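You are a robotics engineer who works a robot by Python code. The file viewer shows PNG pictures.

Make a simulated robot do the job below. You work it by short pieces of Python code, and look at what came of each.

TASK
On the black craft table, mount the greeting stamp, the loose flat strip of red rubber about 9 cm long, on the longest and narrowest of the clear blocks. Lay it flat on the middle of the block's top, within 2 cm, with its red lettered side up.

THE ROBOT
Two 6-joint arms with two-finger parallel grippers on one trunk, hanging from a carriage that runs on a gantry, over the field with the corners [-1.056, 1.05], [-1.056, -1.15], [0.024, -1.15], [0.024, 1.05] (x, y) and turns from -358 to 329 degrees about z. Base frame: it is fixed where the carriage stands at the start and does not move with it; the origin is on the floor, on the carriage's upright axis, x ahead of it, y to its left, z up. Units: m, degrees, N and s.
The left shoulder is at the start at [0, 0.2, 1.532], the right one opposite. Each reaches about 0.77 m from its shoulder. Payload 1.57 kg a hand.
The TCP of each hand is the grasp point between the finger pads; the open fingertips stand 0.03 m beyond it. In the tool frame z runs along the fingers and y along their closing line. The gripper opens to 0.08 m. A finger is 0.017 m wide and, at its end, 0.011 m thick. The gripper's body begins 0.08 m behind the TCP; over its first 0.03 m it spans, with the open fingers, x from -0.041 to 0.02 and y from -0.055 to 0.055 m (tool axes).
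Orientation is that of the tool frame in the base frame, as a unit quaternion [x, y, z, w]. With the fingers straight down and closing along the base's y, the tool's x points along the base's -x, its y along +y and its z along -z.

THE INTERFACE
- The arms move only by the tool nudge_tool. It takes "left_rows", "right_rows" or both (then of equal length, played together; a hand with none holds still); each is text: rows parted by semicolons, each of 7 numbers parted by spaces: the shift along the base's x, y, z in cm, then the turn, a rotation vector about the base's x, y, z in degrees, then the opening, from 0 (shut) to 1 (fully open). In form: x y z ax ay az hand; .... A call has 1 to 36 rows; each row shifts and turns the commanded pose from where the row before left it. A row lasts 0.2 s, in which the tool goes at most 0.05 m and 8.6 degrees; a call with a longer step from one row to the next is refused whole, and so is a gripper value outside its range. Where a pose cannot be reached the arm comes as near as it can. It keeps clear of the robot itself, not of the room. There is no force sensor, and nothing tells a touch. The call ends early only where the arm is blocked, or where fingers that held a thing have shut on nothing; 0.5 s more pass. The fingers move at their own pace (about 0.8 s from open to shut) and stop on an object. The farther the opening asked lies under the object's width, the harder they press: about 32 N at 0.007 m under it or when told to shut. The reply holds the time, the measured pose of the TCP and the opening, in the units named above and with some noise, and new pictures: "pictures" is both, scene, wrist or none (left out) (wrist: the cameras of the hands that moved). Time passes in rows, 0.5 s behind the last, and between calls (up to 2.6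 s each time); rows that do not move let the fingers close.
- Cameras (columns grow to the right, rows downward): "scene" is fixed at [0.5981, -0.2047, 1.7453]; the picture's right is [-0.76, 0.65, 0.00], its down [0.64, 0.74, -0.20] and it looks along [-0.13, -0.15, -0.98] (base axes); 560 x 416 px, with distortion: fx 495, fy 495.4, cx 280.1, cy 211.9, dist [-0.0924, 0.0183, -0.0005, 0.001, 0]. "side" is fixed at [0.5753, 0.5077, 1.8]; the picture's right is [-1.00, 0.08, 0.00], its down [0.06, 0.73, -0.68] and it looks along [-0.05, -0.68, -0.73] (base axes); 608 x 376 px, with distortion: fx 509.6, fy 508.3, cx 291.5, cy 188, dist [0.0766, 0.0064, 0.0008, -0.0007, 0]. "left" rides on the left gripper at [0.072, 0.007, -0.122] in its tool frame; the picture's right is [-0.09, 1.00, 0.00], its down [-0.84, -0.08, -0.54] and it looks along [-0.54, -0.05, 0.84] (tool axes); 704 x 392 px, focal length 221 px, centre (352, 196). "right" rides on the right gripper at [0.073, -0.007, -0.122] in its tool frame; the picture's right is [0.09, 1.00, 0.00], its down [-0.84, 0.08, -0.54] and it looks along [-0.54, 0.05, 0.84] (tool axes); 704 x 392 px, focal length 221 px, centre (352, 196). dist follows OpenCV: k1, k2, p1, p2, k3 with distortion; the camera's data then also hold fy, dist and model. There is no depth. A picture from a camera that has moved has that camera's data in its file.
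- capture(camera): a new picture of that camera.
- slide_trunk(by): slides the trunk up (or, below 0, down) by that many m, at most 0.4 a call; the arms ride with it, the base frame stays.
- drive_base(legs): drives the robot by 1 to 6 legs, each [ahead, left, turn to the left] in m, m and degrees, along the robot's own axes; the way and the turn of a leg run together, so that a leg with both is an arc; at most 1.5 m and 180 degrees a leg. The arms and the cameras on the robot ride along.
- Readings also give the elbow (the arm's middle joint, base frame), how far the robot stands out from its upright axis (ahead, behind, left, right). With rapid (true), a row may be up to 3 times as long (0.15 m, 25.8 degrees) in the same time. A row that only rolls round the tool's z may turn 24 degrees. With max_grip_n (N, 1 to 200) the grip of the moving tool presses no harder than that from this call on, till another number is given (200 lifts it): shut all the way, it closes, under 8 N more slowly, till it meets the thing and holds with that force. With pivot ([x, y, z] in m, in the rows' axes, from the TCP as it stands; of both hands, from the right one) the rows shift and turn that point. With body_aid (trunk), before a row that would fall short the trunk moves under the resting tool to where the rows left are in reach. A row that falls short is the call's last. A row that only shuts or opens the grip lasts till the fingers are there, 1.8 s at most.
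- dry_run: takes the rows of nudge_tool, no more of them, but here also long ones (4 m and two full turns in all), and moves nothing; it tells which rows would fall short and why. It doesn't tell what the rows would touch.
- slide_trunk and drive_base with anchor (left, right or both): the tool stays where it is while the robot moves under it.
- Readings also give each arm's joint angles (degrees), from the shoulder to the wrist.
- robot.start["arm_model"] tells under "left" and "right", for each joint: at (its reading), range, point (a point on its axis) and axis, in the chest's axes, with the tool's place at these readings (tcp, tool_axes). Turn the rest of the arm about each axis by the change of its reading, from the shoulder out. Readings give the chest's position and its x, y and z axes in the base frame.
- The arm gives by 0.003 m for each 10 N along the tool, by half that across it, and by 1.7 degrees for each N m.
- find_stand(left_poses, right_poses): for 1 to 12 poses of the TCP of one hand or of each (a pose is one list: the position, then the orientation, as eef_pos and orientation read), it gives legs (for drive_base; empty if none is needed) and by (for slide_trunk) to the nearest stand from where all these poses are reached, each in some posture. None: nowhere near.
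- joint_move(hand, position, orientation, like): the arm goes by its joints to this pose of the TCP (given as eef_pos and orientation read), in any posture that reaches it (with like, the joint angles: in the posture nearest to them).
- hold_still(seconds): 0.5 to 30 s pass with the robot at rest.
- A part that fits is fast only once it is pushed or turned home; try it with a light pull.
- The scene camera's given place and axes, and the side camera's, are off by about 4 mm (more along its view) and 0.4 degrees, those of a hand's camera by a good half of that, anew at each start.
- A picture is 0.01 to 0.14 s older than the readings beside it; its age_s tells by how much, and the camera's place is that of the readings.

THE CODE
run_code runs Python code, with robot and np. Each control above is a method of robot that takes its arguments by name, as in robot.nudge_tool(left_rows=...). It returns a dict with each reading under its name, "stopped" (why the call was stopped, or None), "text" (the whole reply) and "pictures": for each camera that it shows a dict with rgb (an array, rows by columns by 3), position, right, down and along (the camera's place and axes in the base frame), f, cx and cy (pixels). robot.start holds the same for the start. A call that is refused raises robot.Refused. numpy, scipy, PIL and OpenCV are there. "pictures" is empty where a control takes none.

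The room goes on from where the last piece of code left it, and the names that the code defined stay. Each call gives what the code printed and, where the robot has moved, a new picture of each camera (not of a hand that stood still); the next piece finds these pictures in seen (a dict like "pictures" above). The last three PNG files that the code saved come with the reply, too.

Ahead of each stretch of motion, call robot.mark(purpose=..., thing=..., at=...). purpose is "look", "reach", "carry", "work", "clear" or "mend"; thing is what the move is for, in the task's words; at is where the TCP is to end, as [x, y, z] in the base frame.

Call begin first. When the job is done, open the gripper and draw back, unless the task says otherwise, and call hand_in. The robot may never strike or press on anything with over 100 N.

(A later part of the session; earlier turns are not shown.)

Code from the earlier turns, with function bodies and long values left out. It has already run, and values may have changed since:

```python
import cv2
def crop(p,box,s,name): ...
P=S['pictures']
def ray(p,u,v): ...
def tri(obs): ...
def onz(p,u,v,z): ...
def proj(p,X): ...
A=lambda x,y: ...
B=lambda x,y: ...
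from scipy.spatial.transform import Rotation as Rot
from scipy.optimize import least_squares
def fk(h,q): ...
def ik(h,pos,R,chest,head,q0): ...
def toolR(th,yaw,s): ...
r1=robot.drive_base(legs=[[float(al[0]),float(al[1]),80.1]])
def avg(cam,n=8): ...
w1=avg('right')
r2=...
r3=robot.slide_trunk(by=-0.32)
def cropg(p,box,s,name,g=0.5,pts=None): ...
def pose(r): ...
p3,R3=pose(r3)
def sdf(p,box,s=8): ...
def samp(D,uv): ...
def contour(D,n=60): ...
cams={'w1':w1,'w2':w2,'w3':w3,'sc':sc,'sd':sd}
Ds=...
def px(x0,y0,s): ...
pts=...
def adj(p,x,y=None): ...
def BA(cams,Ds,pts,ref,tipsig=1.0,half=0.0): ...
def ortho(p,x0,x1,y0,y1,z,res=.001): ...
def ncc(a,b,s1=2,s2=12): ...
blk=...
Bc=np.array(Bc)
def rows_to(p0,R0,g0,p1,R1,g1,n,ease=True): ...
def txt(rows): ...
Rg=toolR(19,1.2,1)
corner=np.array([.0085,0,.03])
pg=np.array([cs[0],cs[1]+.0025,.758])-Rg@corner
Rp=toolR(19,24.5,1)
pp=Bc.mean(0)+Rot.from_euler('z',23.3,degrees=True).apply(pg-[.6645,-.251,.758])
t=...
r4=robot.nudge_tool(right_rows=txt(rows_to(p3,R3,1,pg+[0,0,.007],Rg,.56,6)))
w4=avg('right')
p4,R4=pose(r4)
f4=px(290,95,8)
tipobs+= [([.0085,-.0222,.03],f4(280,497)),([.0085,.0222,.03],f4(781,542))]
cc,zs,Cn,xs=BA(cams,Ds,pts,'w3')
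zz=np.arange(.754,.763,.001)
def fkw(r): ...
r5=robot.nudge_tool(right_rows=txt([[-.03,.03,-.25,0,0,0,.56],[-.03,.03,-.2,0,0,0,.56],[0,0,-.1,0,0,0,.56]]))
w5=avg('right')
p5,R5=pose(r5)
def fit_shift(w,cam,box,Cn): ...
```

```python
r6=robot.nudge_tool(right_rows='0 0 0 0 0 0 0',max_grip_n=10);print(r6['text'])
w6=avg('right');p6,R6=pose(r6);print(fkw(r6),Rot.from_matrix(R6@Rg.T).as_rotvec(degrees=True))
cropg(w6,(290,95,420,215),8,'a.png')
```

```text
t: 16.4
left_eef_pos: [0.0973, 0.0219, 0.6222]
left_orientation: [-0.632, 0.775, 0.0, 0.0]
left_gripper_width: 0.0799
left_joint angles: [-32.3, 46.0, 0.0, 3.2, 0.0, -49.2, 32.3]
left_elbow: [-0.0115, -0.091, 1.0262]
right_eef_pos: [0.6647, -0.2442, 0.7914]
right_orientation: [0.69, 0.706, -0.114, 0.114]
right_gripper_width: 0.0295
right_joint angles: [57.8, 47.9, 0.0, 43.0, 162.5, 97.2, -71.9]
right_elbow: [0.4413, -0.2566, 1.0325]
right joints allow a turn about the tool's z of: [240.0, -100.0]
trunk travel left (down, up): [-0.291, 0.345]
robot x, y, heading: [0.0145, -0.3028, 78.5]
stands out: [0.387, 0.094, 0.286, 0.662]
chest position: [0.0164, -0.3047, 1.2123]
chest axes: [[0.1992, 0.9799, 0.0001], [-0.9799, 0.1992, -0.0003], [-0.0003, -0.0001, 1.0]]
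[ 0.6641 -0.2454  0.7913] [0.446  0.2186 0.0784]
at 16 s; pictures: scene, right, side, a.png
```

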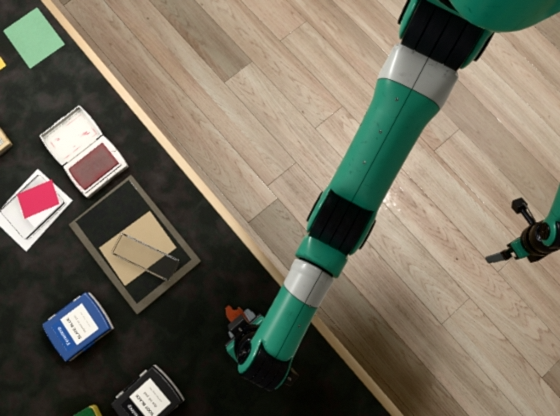

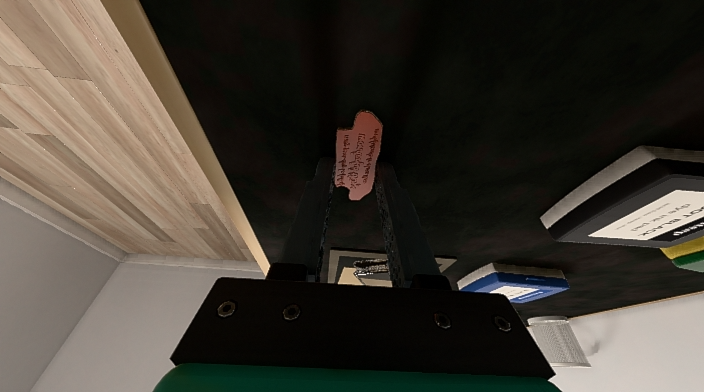

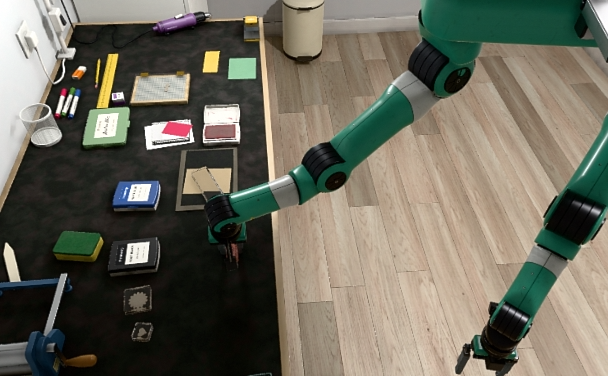

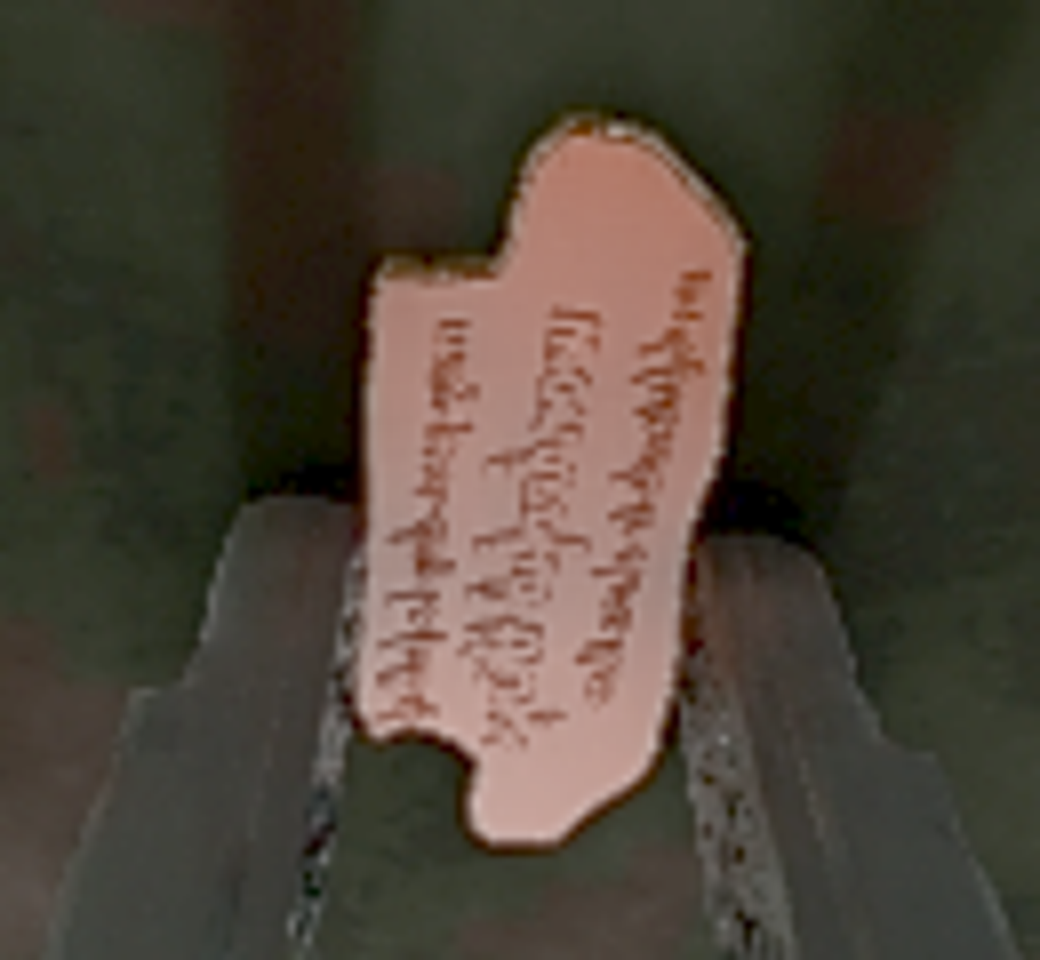

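```python
robot.mark(purpose='carry',thing='greeting stamp',at=[0.729,-0.464,0.815])
r7=robot.nudge_tool(right_rows=txt([[0,0,.3,0,0,0,0],[0,0,.6,0,0,0,0],[0,-.1,.9,0,0,0,0],[.1,-.3,1.,0,0,0,0],[.1,-.4,.7,0,0,0,0]]));print(r7['text'])
w7=avg('right');p7,R7=pose(r7);print(fkw(r7),Rot.from_matrix(R7@Rg.T).as_rotvec(degrees=True))
cropg(w7,(290,95,420,215),8,'a.png')
```

```text
t: 17.9
left_eef_pos: [0.097, 0.0217, 0.6222]
left_orientation: [-0.632, 0.775, 0.0, 0.0]
left_gripper_width: 0.0799
left_joint angles: [-32.3, 46.1, 0.0, 3.2, 0.0, -49.2, 32.3]
left_elbow: [-0.0115, -0.091, 1.0262]
right_eef_pos: [0.6662, -0.2543, 0.8256]
right_orientation: [0.69, 0.706, -0.114, 0.112]
right_gripper_width: 0.0295
right_joint angles: [59.0, 47.0, 0.0, 53.0, 162.0, 105.5, -75.8]
right_elbow: [0.4413, -0.2639, 1.031]
right joints allow a turn about the tool's z of: [240.0, -90.0]
trunk travel left (down, up): [-0.291, 0.345]
robot x, y, heading: [0.0145, -0.3028, 78.5]
stands out: [0.387, 0.094, 0.287, 0.666]
chest position: [0.0161, -0.3048, 1.2123]
chest axes: [[0.1993, 0.9799, 0.0], [-0.9799, 0.1993, -0.0001], [-0.0001, 0.0, 1.0]]
[ 0.6659 -0.2548  0.8248] [0.6042 0.3801 0.0519]
at 18 s; pictures: scene, right, side, a.png
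```

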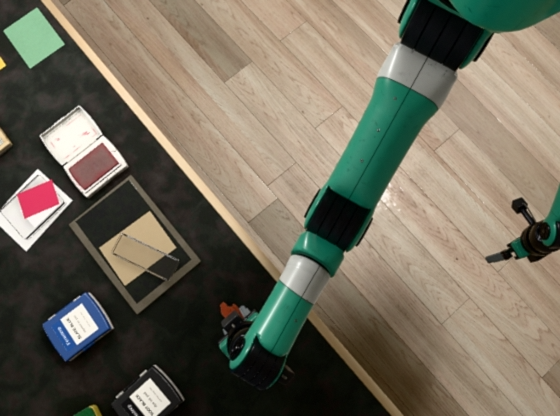

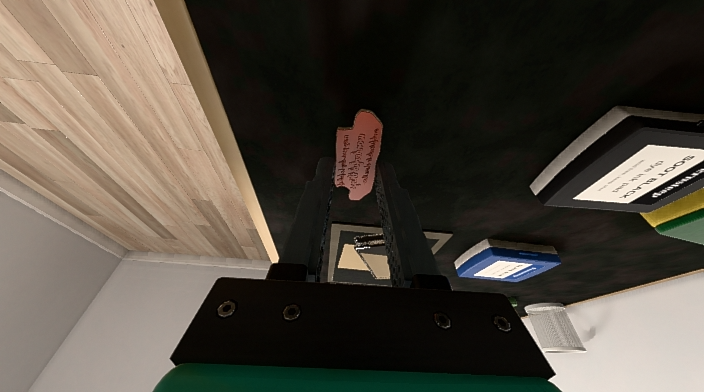

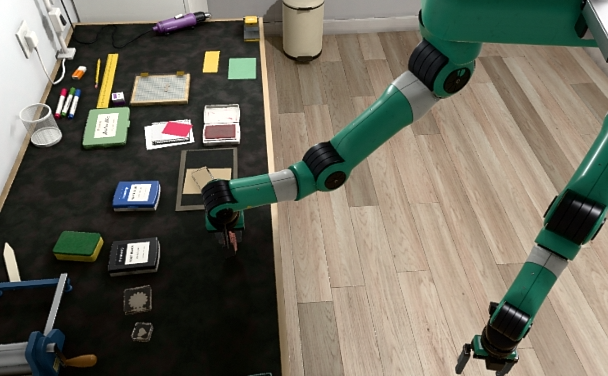

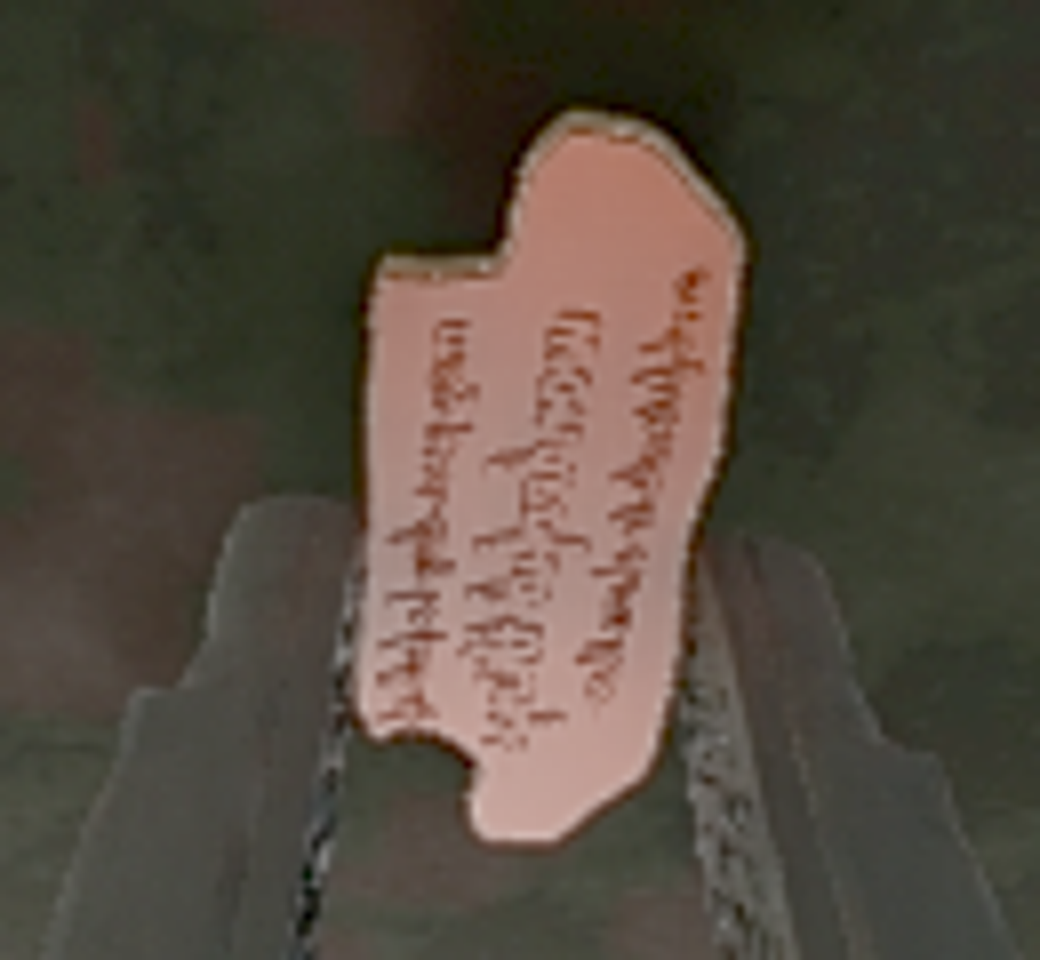

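```python
Bc=np.array([tri([(cc[k],*uv) for k,uv in o.items()])[0] for o in blk.values()]);d=(Bc[1]+Bc[2]-Bc[0]-Bc[3])/2
byaw=np.degrees(np.arctan2(-d[0],d[1]));print(Bc,Bc.mean(0),byaw)
s_c=np.array([.6643,-.2503,.7595])   # strip's underside centre at the grasp
p6m=(p6+fkw(r6))/2;p7m=(p7+fkw(r7))/2
Rz=Rot.from_euler('z',byaw-1.3,degrees=True).as_matrix()
Rp=Rz@R6;pp=Bc.mean(0)+Rz@(p6m-s_c);print(pp)
n=14;rows=rows_to(p7m,R7,0,pp+[0,0,.011],Rp,0,n)
s=np.linspace(0,1,n+1);h=2.0*np.sin(np.pi*s)
for i in range(n):rows[i][2]+=h[i+1]-h[i]
dr=robot.dry_run(right_rows=txt(rows+[[0,0,-1.3,0,0,0,0]]))['text'];print(dr)
if dr.startswith('every row'):
    robot.mark(purpose='carry',thing='greeting stamp',at=[float(v) for v in pp])
    r8=robot.nudge_tool(right_rows=txt(rows));print(r8['text'])
    w8=avg('right');sd8=avg('side');sc8=avg('scene');p8,R8=pose(r8);print(fkw(r8),Rot.from_matrix(R8@Rp.T).as_rotvec(degrees=True))
    c8=adj(w8,xs[:6]);cropg(w8,(270,60,440,230),6,'a.png',g=.7,pts=proj(c8,Bc))
```

```text
[[ 0.7361 -0.5379  0.783 ]
 [ 0.6822 -0.4209  0.785 ]
 [ 0.7249 -0.4018  0.7844]
 [ 0.7773 -0.5182  0.7828]] [ 0.7301 -0.4697  0.7838] 24.49775143845013
[ 0.728  -0.4646  0.8157]
every row is in reach
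t: 21.4
left_eef_pos: [0.0968, 0.0218, 0.6222]
left_orientation: [-0.632, 0.775, 0.0, 0.0]
left_gripper_width: 0.0799
left_joint angles: [-32.3, 46.0, 0.0, 3.2, 0.0, -49.2, 32.3]
left_elbow: [-0.0115, -0.091, 1.0262]
right_eef_pos: [0.7103, -0.4156, 0.8422]
right_orientation: [0.575, 0.802, -0.094, 0.131]
right_gripper_width: 0.0
right_joint angles: [78.6, 45.9, 0.0, 59.6, 162.1, 98.9, -112.6]
right_elbow: [0.454, -0.3444, 1.025]
right joints allow a turn about the tool's z of: [280.0, -60.0]
trunk travel left (down, up): [-0.292, 0.344]
robot x, y, heading: [0.0145, -0.3028, 78.5]
stands out: [0.387, 0.094, 0.287, 0.734]
chest position: [0.016, -0.3047, 1.2123]
chest axes: [[0.1993, 0.9799, 0.0], [-0.9799, 0.1993, 0.0], [0.0, 0.0, 1.0]]
stopped in row 10 (right hand): the held thing left the tool; the commanded pose is now the measured one
[ 0.7106 -0.4137  0.8431] [ 0.0654 -0.1911 -5.7559]
at 21 s; pictures: scene, right, side, a.png
```

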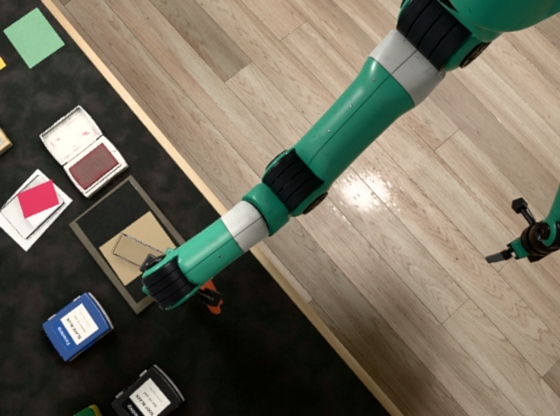

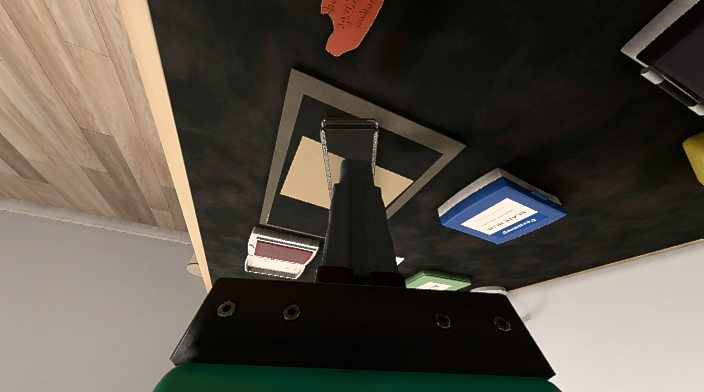

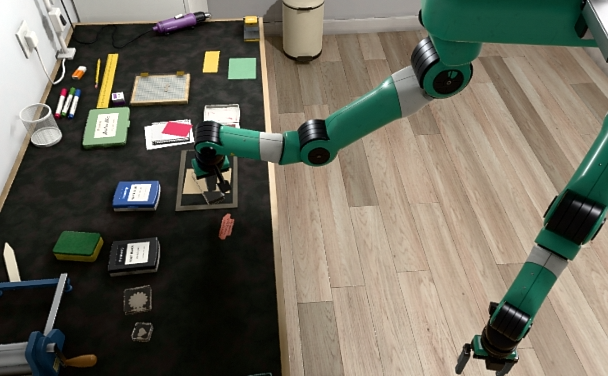

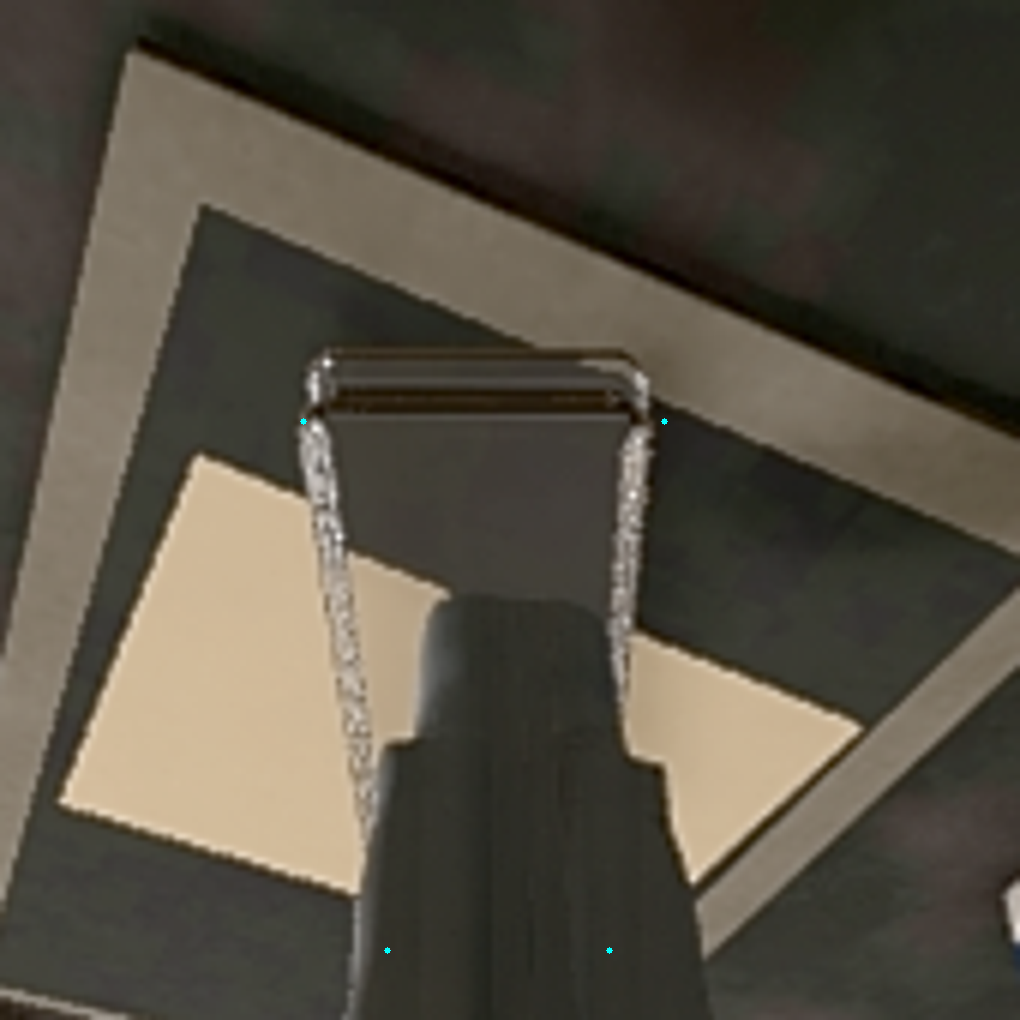

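```python
cams2=dict(cams);cams2['w8']=w8;cams2['w5']=w5
Ds2=dict(Ds);Ds2['w5']=sdf(w5,(327,95,390,210))
f8=px(270,60,6);pts2={k:dict(v) for k,v in pts.items()}
pts2['mat2']['w8']=f8(130,50);pts2['card1']['w8']=f8(57,802);pts2['card2']['w8']=f8(199,452);pts2['card3']['w8']=f8(866,728)
cc2,zs2,Cn2,xs2=BA(cams2,Ds2,pts2,'w4')
zz=np.arange(.754,.763,.001);print(zz)
for k1,k2,box in [('w5','sc',(.72,.81,-.29,-.16)),('w5','w2',(.635,.70,-.385,-.305)),('w5','sc',(.635,.70,-.385,-.305)),('w8','sc',(.72,.80,-.385,-.31)),('w8','w3',(.70,.74,-.385,-.32))]:
    print(k1,k2,np.array([ncc(ortho(cc2[k1],*box,z),ortho(cc2[k2],*box,z)) for z in zz]).round(3))
# strip's shift in the fingers during the lift
def ecc(a,b,box):
    g=lambda p:cv2.resize(p['rgb'][box[1]:box[3],box[0]:box[2]].mean(2).astype(np.float32),None,fx=4,fy=4,interpolation=cv2.INTER_CUBIC)
    return cv2.findTransformECC(g(a),g(b),np.eye(2,3,dtype=np.float32),cv2.MOTION_TRANSLATION)[1][:,2]/4
for box in[(341,132,378,150),(340,152,374,172),(339,172,370,186),(345,188,372,205)]:print(box,ecc(w5,w6,box),ecc(w6,w7,box))
print('bg',ecc(w4,w5,(580,170,700,230)),ecc(w5,w6,(580,170,700,230)),ecc(w4,w5,(100,235,160,270)),ecc(w5,w6,(100,235,160,270)))
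# new pose of the strip
D8=sdf(w8,(305,0,400,70));Dsd=sdf(sd8,(208,204,245,250))
c0=np.r_[np.array(cv2.minAreaRect((Cn2[:,:2]*1000).astype(np.float32))[0])/1000,zs2];print(c0,cv2.minAreaRect((Cn2[:,:2]*1000).astype(np.float32)))
def moved(x): return Rot.from_euler('z',x[2]).apply(Cn2-c0)+[x[0],x[1],zs2]
x0=np.r_[onz(cc2['sd'],226.5,226.5,zs2)[:2],-.25]
def f(x):
    u=proj(cc2['w8'],moved(x));return np.r_[samp(D8,u)*(u[:,1]>3),samp(Dsd,proj(cc2['sd'],moved(x)))]
s=least_squares(f,x0,diff_step=1e-4);print(x0,s.x,np.degrees(s.x[2]),s.fun.std());sn=s.x
cropg(w8,(300,0,400,75),10,'a.png',g=.7,pts=proj(cc2['w8'],moved(sn)))
cropg(w1,(395,155,450,215),16,'b.png',g=.7)
cropg(dict(rgb=P['right']['rgb']),(255,145,310,205),16,'c.png',g=.8)
```

```text
cost 52.0875949056358 426 z 0.7614724414832302 +- 0.0010564746705031113
mount [-0.0035 -0.0012  0.0025] [-0.0892 -0.0186  0.1069]
[[-0.0006 -0.0018 -0.0025  0.005  -0.0041  0.0004]
 [-0.0008  0.0003  0.0079  0.0032 -0.0004 -0.0009]
 [-0.0004  0.     -0.0002  0.0001  0.0013 -0.    ]
 [ 0.     -0.0001 -0.     -0.0006  0.     -0.0011]
 [-0.0004  0.0005  0.0005 -0.0007  0.     -0.0004]
 [ 0.0005 -0.0003  0.0002  0.0001 -0.0006  0.0004]
 [-0.0001 -0.0001 -0.0001 -0.0001  0.0008  0.0008]
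 [ 0.0006  0.     -0.0003  0.0007 -0.0005  0.0006]]
mat1 [ 0.6494 -0.6322  0.7632]
mat2 [ 0.6501 -0.3956  0.7634]
mat3 [ 0.8128 -0.395   0.7649]
mat4 [ 0.8126 -0.6329  0.7638]
card1 [ 0.6658 -0.5438  0.7644]
card2 [ 0.6712 -0.448   0.7644]
card3 [ 0.7978 -0.455   0.7648]
card4 [ 0.793  -0.5511  0.7645]
[0.754 0.755 0.756 0.757 0.758 0.759 0.76  0.761 0.762 0.763]
w5 sc [0.538 0.629 0.718 0.802 0.873 0.924 0.949 0.942 0.904 0.837]
w5 w2 [0.527 0.598 0.667 0.751 0.834 0.897 0.927 0.912 0.854 0.771]
w5 sc [0.402 0.481 0.564 0.663 0.762 0.831 0.849 0.805 0.715 0.6  ]
w8 sc [0.409 0.418 0.425 0.432 0.438 0.441 0.443 0.444 0.444 0.441]
w8 w3 [0.26  0.292 0.327 0.355 0.37  0.369 0.348 0.308 0.247 0.181]
(341, 132, 378, 150) [1.1429 1.7991] [ 0.016 -0.025]
(340, 152, 374, 172) [0.9907 1.433 ] [ 0.0028 -0.0051]
(339, 172, 370, 186) [0.8774 1.0889] [0.0275 0.0252]
(345, 188, 372, 205) [0.6519 1.164 ] [-0.0125  0.0821]
bg [2.4376 3.3618] [-0.513   0.1315] [-0.2774  0.3406] [-2.2867  0.3343]
[ 0.664  -0.2499  0.7615] ((663.9705200195312, -249.8892364501953), (31.536104202270508, 85.95979309082031), 0.926322877407074)
[ 0.6779 -0.3318 -0.25  ] [ 0.6785 -0.3336 -0.2163] -12.391601923485311 0.2150978497487099
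at 21 s; pictures: a.png, b.png, c.png
```

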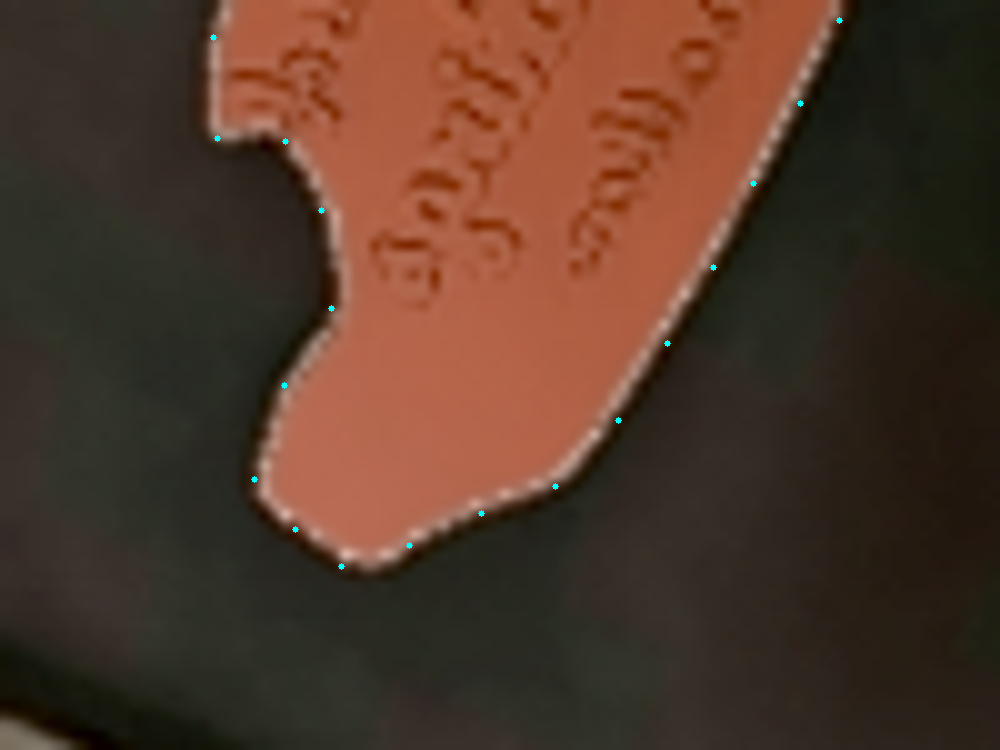

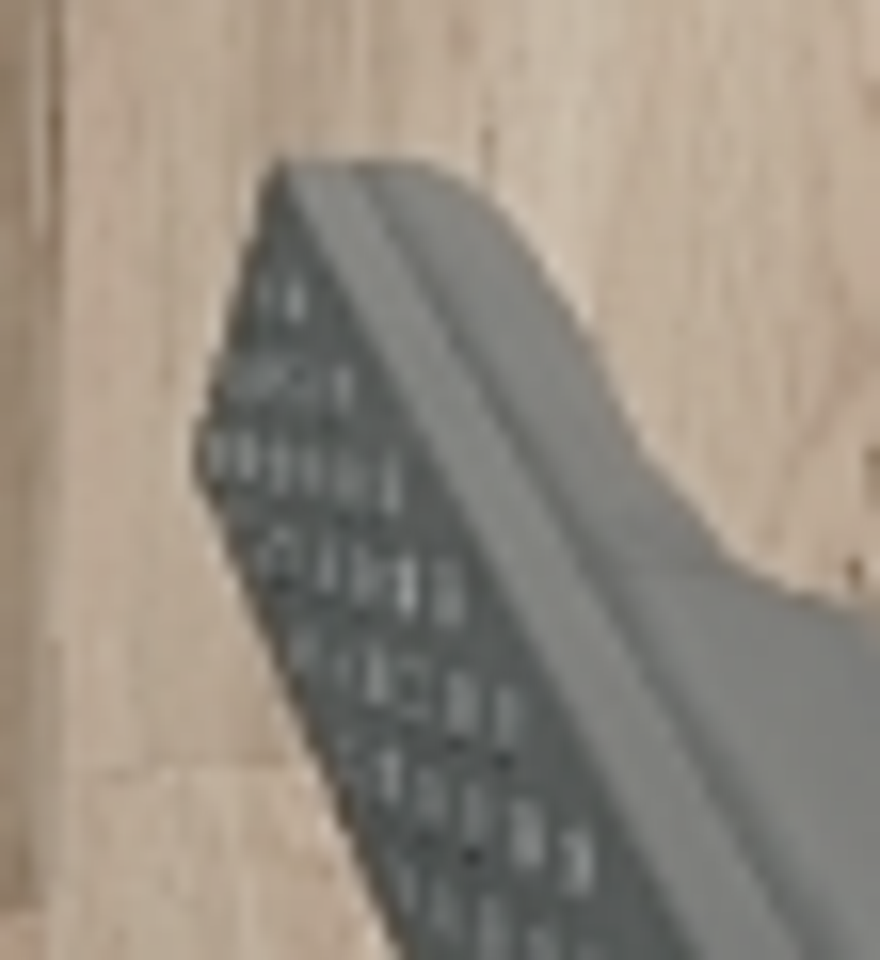

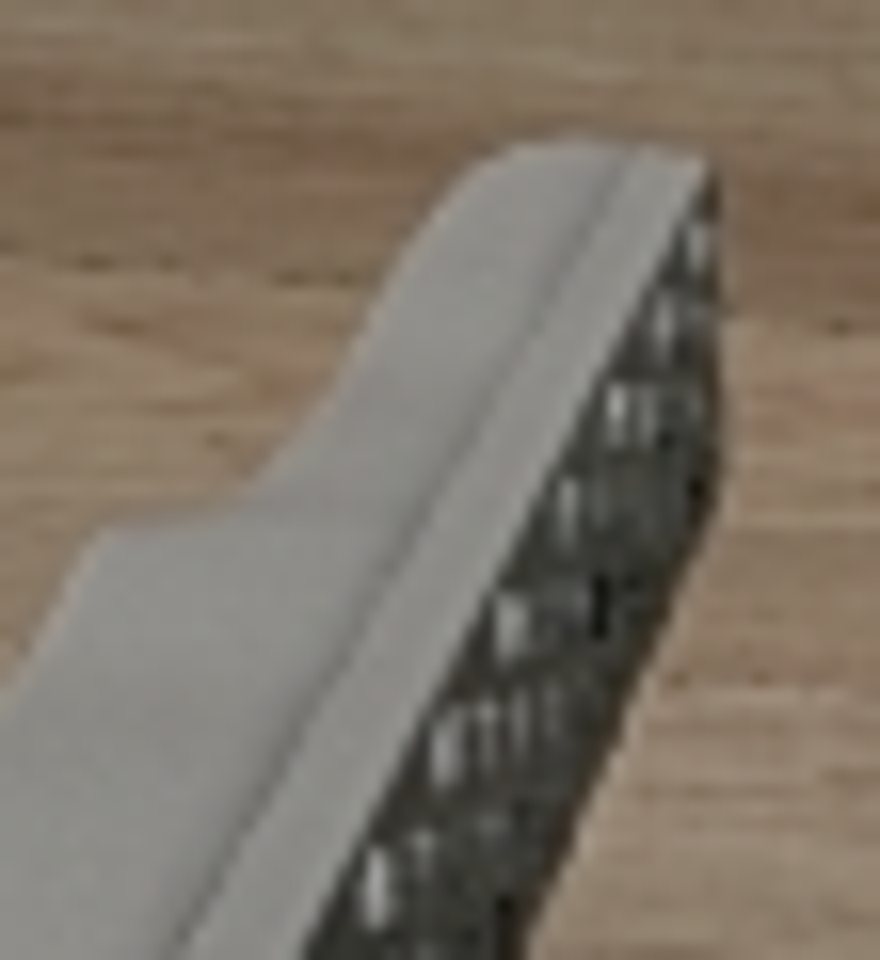

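```python
cu=contour(Ds2['w5'],200);X=np.array([onz(cc2['w5'],u,v,zs2) for u,v in cu]);L=Rot.from_euler('z',-1,degrees=True).apply(X-c0)*1000
yy=np.arange(-20,21,4);l=L[L[:,0]<-10];r=L[L[:,0]>10];l=l[np.argsort(l[:,1])];r=r[np.argsort(r[:,1])]
print(yy);print(np.interp(yy,l[:,1],l[:,0]).round(1));print(np.interp(yy,r[:,1],r[:,0]).round(1))
yaw2=1.0+np.degrees(sn[2]);Rg2=toolR(19,yaw2,1);Z2=Rot.from_euler('z',yaw2,degrees=True).as_matrix()
pg2=np.array([sn[0],sn[1],.7595])+Z2@[-.0003,.007,0]-Rg2@corner;print(pg2,yaw2)
for cz in(1.212,1.19,1.17):
    b=ik('right',pg2-[0,0,.003],Rg2,np.array([.016,-.3047,cz]),78.5,r8['right_joint angles']);print(cz,b[0].round(1),round(b[1],4))
p8m=(p8+fkw(r8))/2
n=10;rows=rows_to(p8m,R8,0,pg2+[0,0,.006],Rg2,.56,n)
s=np.linspace(0,1,n+1)**1.6;s=s*s*(3-2*s);dz=(pg2[2]+.006-p8m[2])*100
for i in range(n):rows[i][2]=dz*(s[i+1]-s[i]);rows[i][6]=min(.56,.14*(i+1))
print(p8m+np.cumsum(np.array(rows)[:,:3],0)/100)
print(robot.dry_run(right_rows=txt(rows+[[0,0,-1,0,0,0,.56]]))['text'])
```

```text
[-20 -16 -12  -8  -4   0   4   8  12  16  20]
[-15.7 -15.7 -15.5 -15.7 -15.3 -15.3 -15.3 -15.3 -15.3 -15.4 -15.5]
[15.5 15.5 15.5 15.  14.4 14.4 13.8 14.1 14.6 14.5 14.3]
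[ 0.6799 -0.325   0.7906] -11.391601923485311
1.212 [ 67.8  52.2   0.   33.1 162.4  92.5 -67.6] 0.0
1.19 [ 67.8  50.5   0.   42.  162.2  99.4 -69.8] 0.0
1.17 [ 67.8  50.2   0.   47.6 161.9 104.4 -71.4] 0.0
[[ 0.7096 -0.4122  0.8426]
 [ 0.7073 -0.4053  0.8419]
 [ 0.7038 -0.3953  0.84  ]
 [ 0.6997 -0.3831  0.8364]
 [ 0.6952 -0.3698  0.8309]
 [ 0.6907 -0.3566  0.8237]
 [ 0.6865 -0.3444  0.8152]
 [ 0.6831 -0.3343  0.8066]
 [ 0.6808 -0.3275  0.7996]
 [ 0.6799 -0.325   0.7966]]
every row is in reach
at 21 s; pictures: scene, side
```

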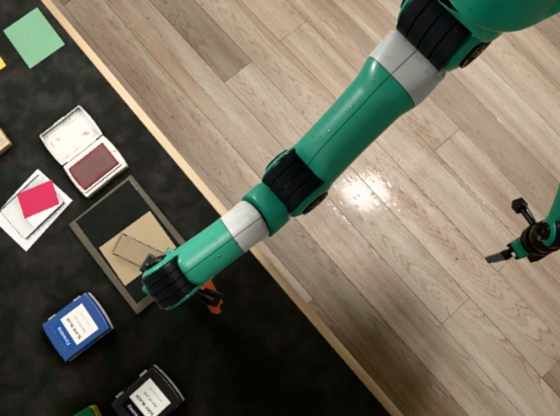

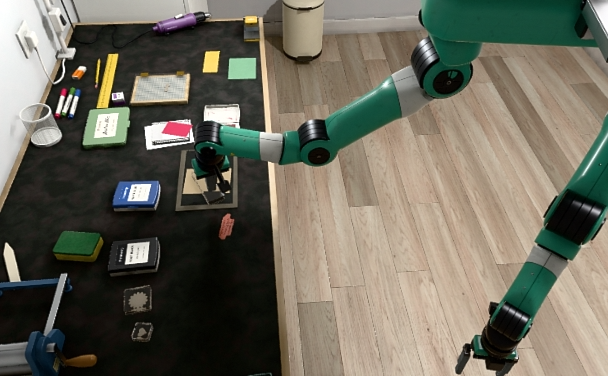

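```python
pg2=np.array([sn[0],sn[1],.7595])+Z2@[-.0004,.0095,0]-Rg2@corner
n=10;rows=rows_to(p8m,R8,0,pg2+[0,0,.004],Rg2,.52,n)
s=np.linspace(0,1,n+1)**1.5;s=s*s*(3-2*s);dz=(pg2[2]+.004-p8m[2])*100
for i in range(n):rows[i][2]=dz*(s[i+1]-s[i]);rows[i][6]=min(.52,.13*(i+1))
robot.mark(purpose='mend',thing='greeting stamp',at=[float(v) for v in pg2])
r9=robot.nudge_tool(right_rows=txt(rows));print(r9['text'])
w9=avg('right');p9,R9=pose(r9);print(pg2,fkw(r9),Rot.from_matrix(R9@Rg2.T).as_rotvec(degrees=True))
c9=adj(w9,xs2[:6]);print(fit_shift(w9,c9,(327,95,390,215),moved(sn)))
cropg(w9,(290,95,420,215),8,'a.png')
```

```text
t: 23.9
left_eef_pos: [0.097, 0.0219, 0.6222]
left_orientation: [-0.632, 0.775, 0.0, 0.0]
left_gripper_width: 0.0799
left_joint angles: [-32.3, 46.0, 0.0, 3.2, 0.0, -49.2, 32.3]
left_elbow: [-0.0115, -0.091, 1.0262]
right_eef_pos: [0.6813, -0.3234, 0.7937]
right_orientation: [0.764, 0.623, -0.13, 0.106]
right_gripper_width: 0.0416
right_joint angles: [67.5, 52.4, 0.0, 34.3, 162.2, 94.2, -67.5]
right_elbow: [0.4695, -0.2966, 1.0528]
right joints allow a turn about the tool's z of: [240.0, -100.0]
trunk travel left (down, up): [-0.292, 0.344]
robot x, y, heading: [0.0145, -0.3028, 78.5]
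stands out: [0.387, 0.094, 0.287, 0.7]
chest position: [0.0161, -0.3047, 1.2123]
chest axes: [[0.1993, 0.9799, 0.0], [-0.9799, 0.1993, 0.0], [0.0, 0.0, 1.0]]
[ 0.6803 -0.3225  0.7906] [ 0.6806 -0.3232  0.7949] [-0.3066  0.0631 -0.2178]
(array([0.0014, 0.0004, 0.0004]), np.float64(0.28087355426277155))
at 24 s; pictures: scene, right, side, a.png
```

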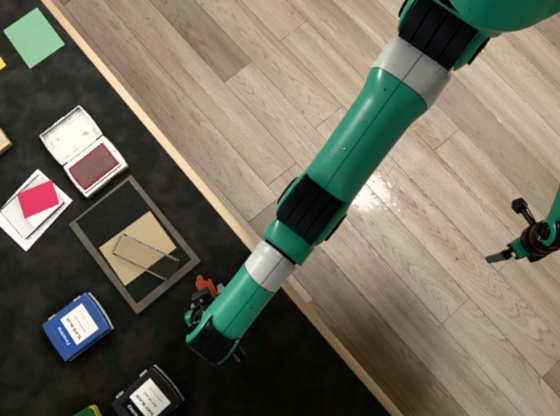

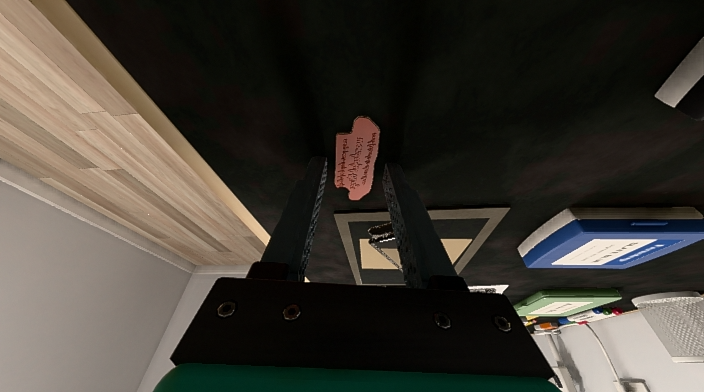

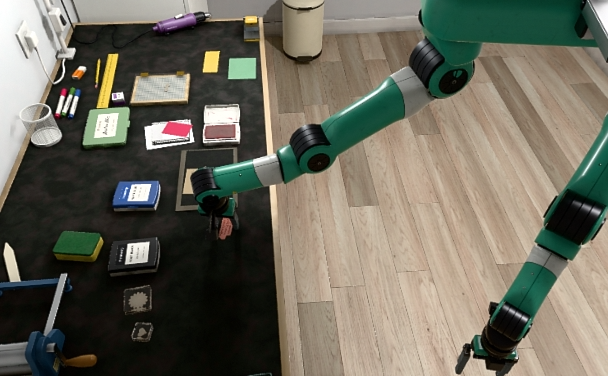

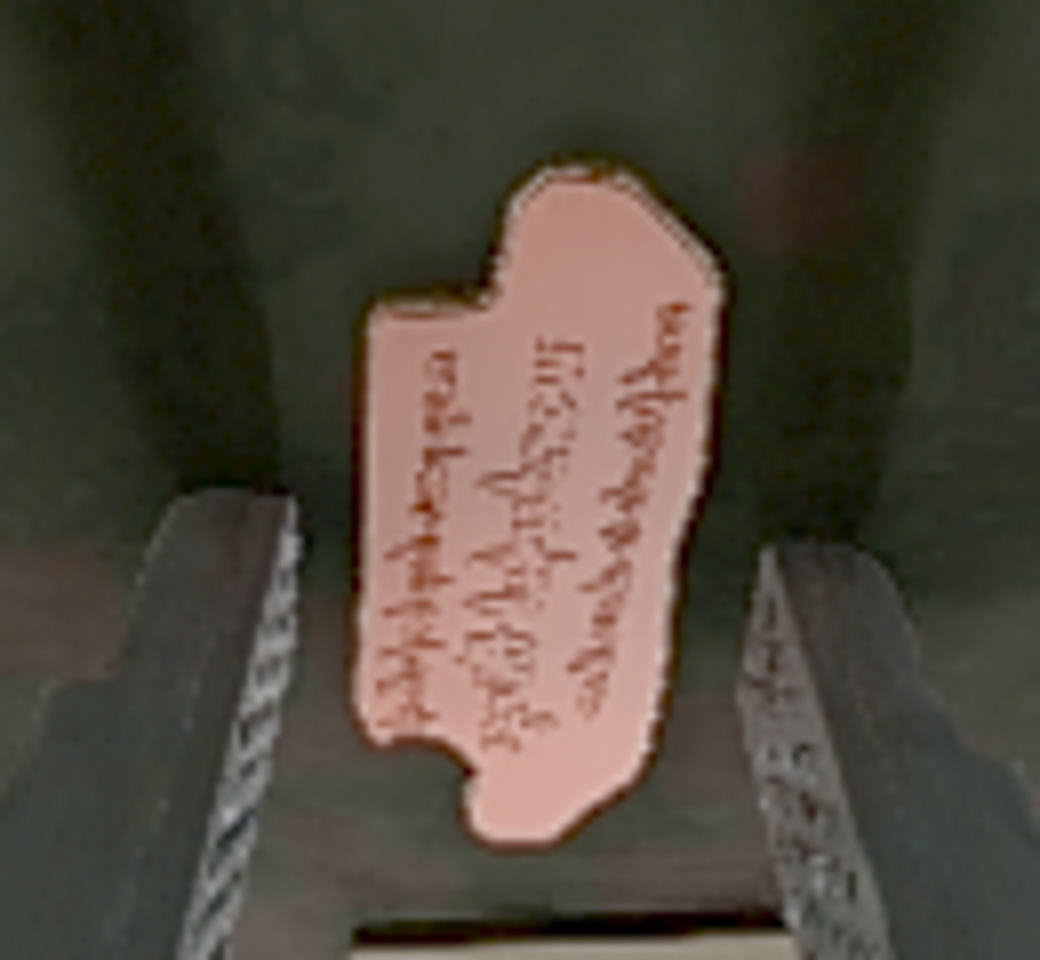

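```python
r10=robot.nudge_tool(right_rows=txt([[-.08,0,-.3,0,0,0,.52],[-.03,0,-.25,0,0,0,.52],[0,0,-.15,0,0,0,.52]]));print(r10['text'])
w10=avg('right');p10,R10=pose(r10);print(fkw(r10),Rot.from_matrix(R10@Rg2.T).as_rotvec(degrees=True))
print(fit_shift(w10,c9,(327,95,390,220),moved(sn)))
print('bg',ecc(w9,w10,(150,240,220,275)),ecc(w9,w10,(560,320,640,360)))
cropg(w10,(290,95,420,215),8,'a.png')
```

```text
t: 24.7
left_eef_pos: [0.0968, 0.0216, 0.6222]
left_orientation: [-0.632, 0.775, 0.0, 0.0]
left_gripper_width: 0.0799
left_joint angles: [-32.3, 46.0, 0.0, 3.3, 0.0, -49.3, 32.3]
left_elbow: [-0.0115, -0.091, 1.0262]
right_eef_pos: [0.6808, -0.3227, 0.7918]
right_orientation: [0.764, 0.622, -0.132, 0.107]
right_gripper_width: 0.0408
right_joint angles: [67.3, 52.8, 0.0, 32.3, 162.1, 92.9, -66.9]
right_elbow: [0.4703, -0.293, 1.0549]
right joints allow a turn about the tool's z of: [240.0, -100.0]
trunk travel left (down, up): [-0.292, 0.344]
robot x, y, heading: [0.0145, -0.3028, 78.5]
stands out: [0.387, 0.094, 0.287, 0.7]
chest position: [0.0175, -0.3048, 1.2123]
chest axes: [[0.1993, 0.9799, -0.0001], [-0.9799, 0.1993, -0.0001], [0.0, 0.0001, 1.0]]
[ 0.6808 -0.3224  0.7905] [-0.552   0.1545 -0.3147]
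(array([ 0.0007,  0.0015, -0.0033]), np.float64(0.3387933702512887))
bg [-0.1575  0.1549] [0.996 1.38 ]
at 25 s; pictures: scene, right, side, a.png
```

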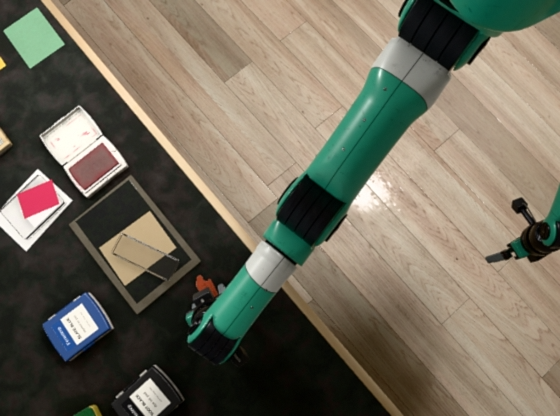

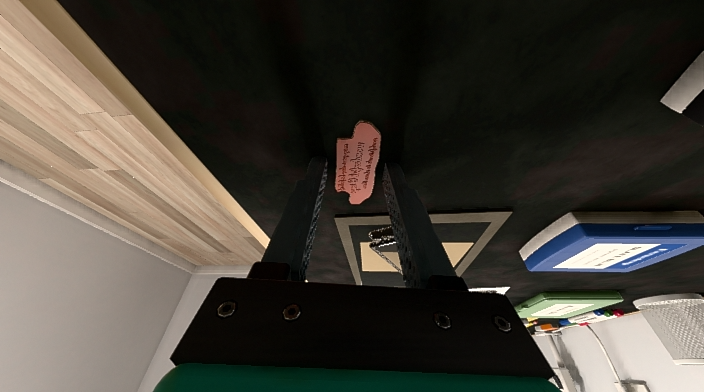

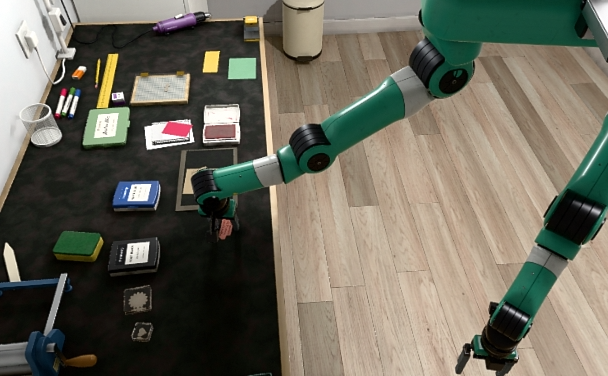

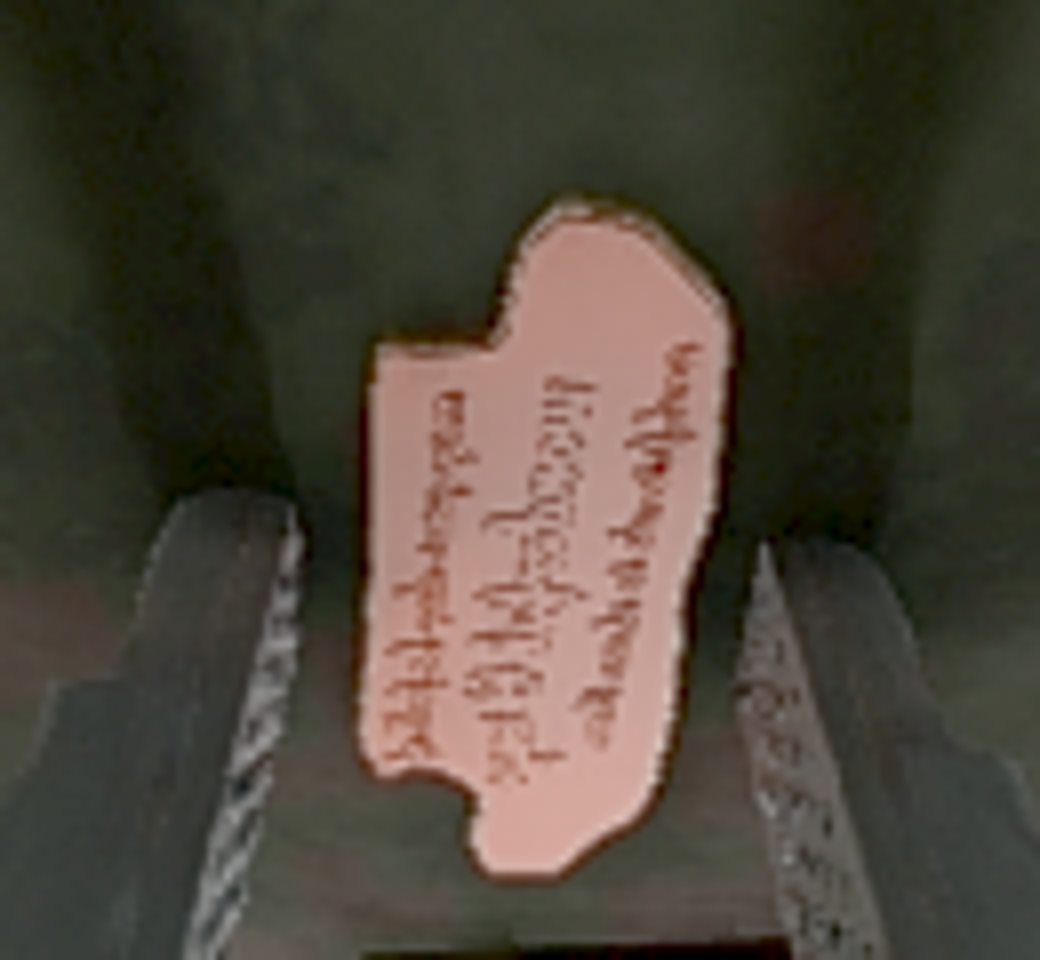

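```python
r11=robot.nudge_tool(right_rows='0 0 0.12 0 0 0 0.47; 0 0 0 0 0 0 0',max_grip_n=6.5);print(r11['text'])
w11=avg('right');p11,R11=pose(r11);print(fkw(r11),Rot.from_matrix(R11@Rg2.T).as_rotvec(degrees=True))
print(fit_shift(w11,c9,(327,95,390,220),moved(sn)))
cropg(w11,(290,95,420,215),8,'a.png')
```

```text
t: 26.1
left_eef_pos: [0.0972, 0.0217, 0.6222]
left_orientation: [-0.632, 0.775, 0.0, 0.0]
left_gripper_width: 0.0799
left_joint angles: [-32.3, 46.0, 0.0, 3.2, 0.0, -49.2, 32.3]
left_elbow: [-0.0115, -0.091, 1.0262]
right_eef_pos: [0.6807, -0.3223, 0.7918]
right_orientation: [0.764, 0.623, -0.129, 0.106]
right_gripper_width: 0.0296
right_joint angles: [67.4, 52.2, 0.0, 33.9, 162.4, 93.5, -67.2]
right_elbow: [0.4686, -0.2984, 1.0527]
right joints allow a turn about the tool's z of: [240.0, -100.0]
trunk travel left (down, up): [-0.292, 0.344]
robot x, y, heading: [0.0145, -0.3028, 78.5]
stands out: [0.387, 0.094, 0.286, 0.699]
chest position: [0.0178, -0.3048, 1.2121]
chest axes: [[0.1993, 0.9799, 0.0], [-0.9799, 0.1993, -0.0002], [-0.0002, 0.0, 1.0]]
[ 0.6816 -0.322   0.7912] [-0.235  -0.0244 -0.2059]
(array([ 0.0014,  0.0023, -0.0035]), np.float64(0.3997533343281198))
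at 26 s; pictures: scene, right, side, a.png
```

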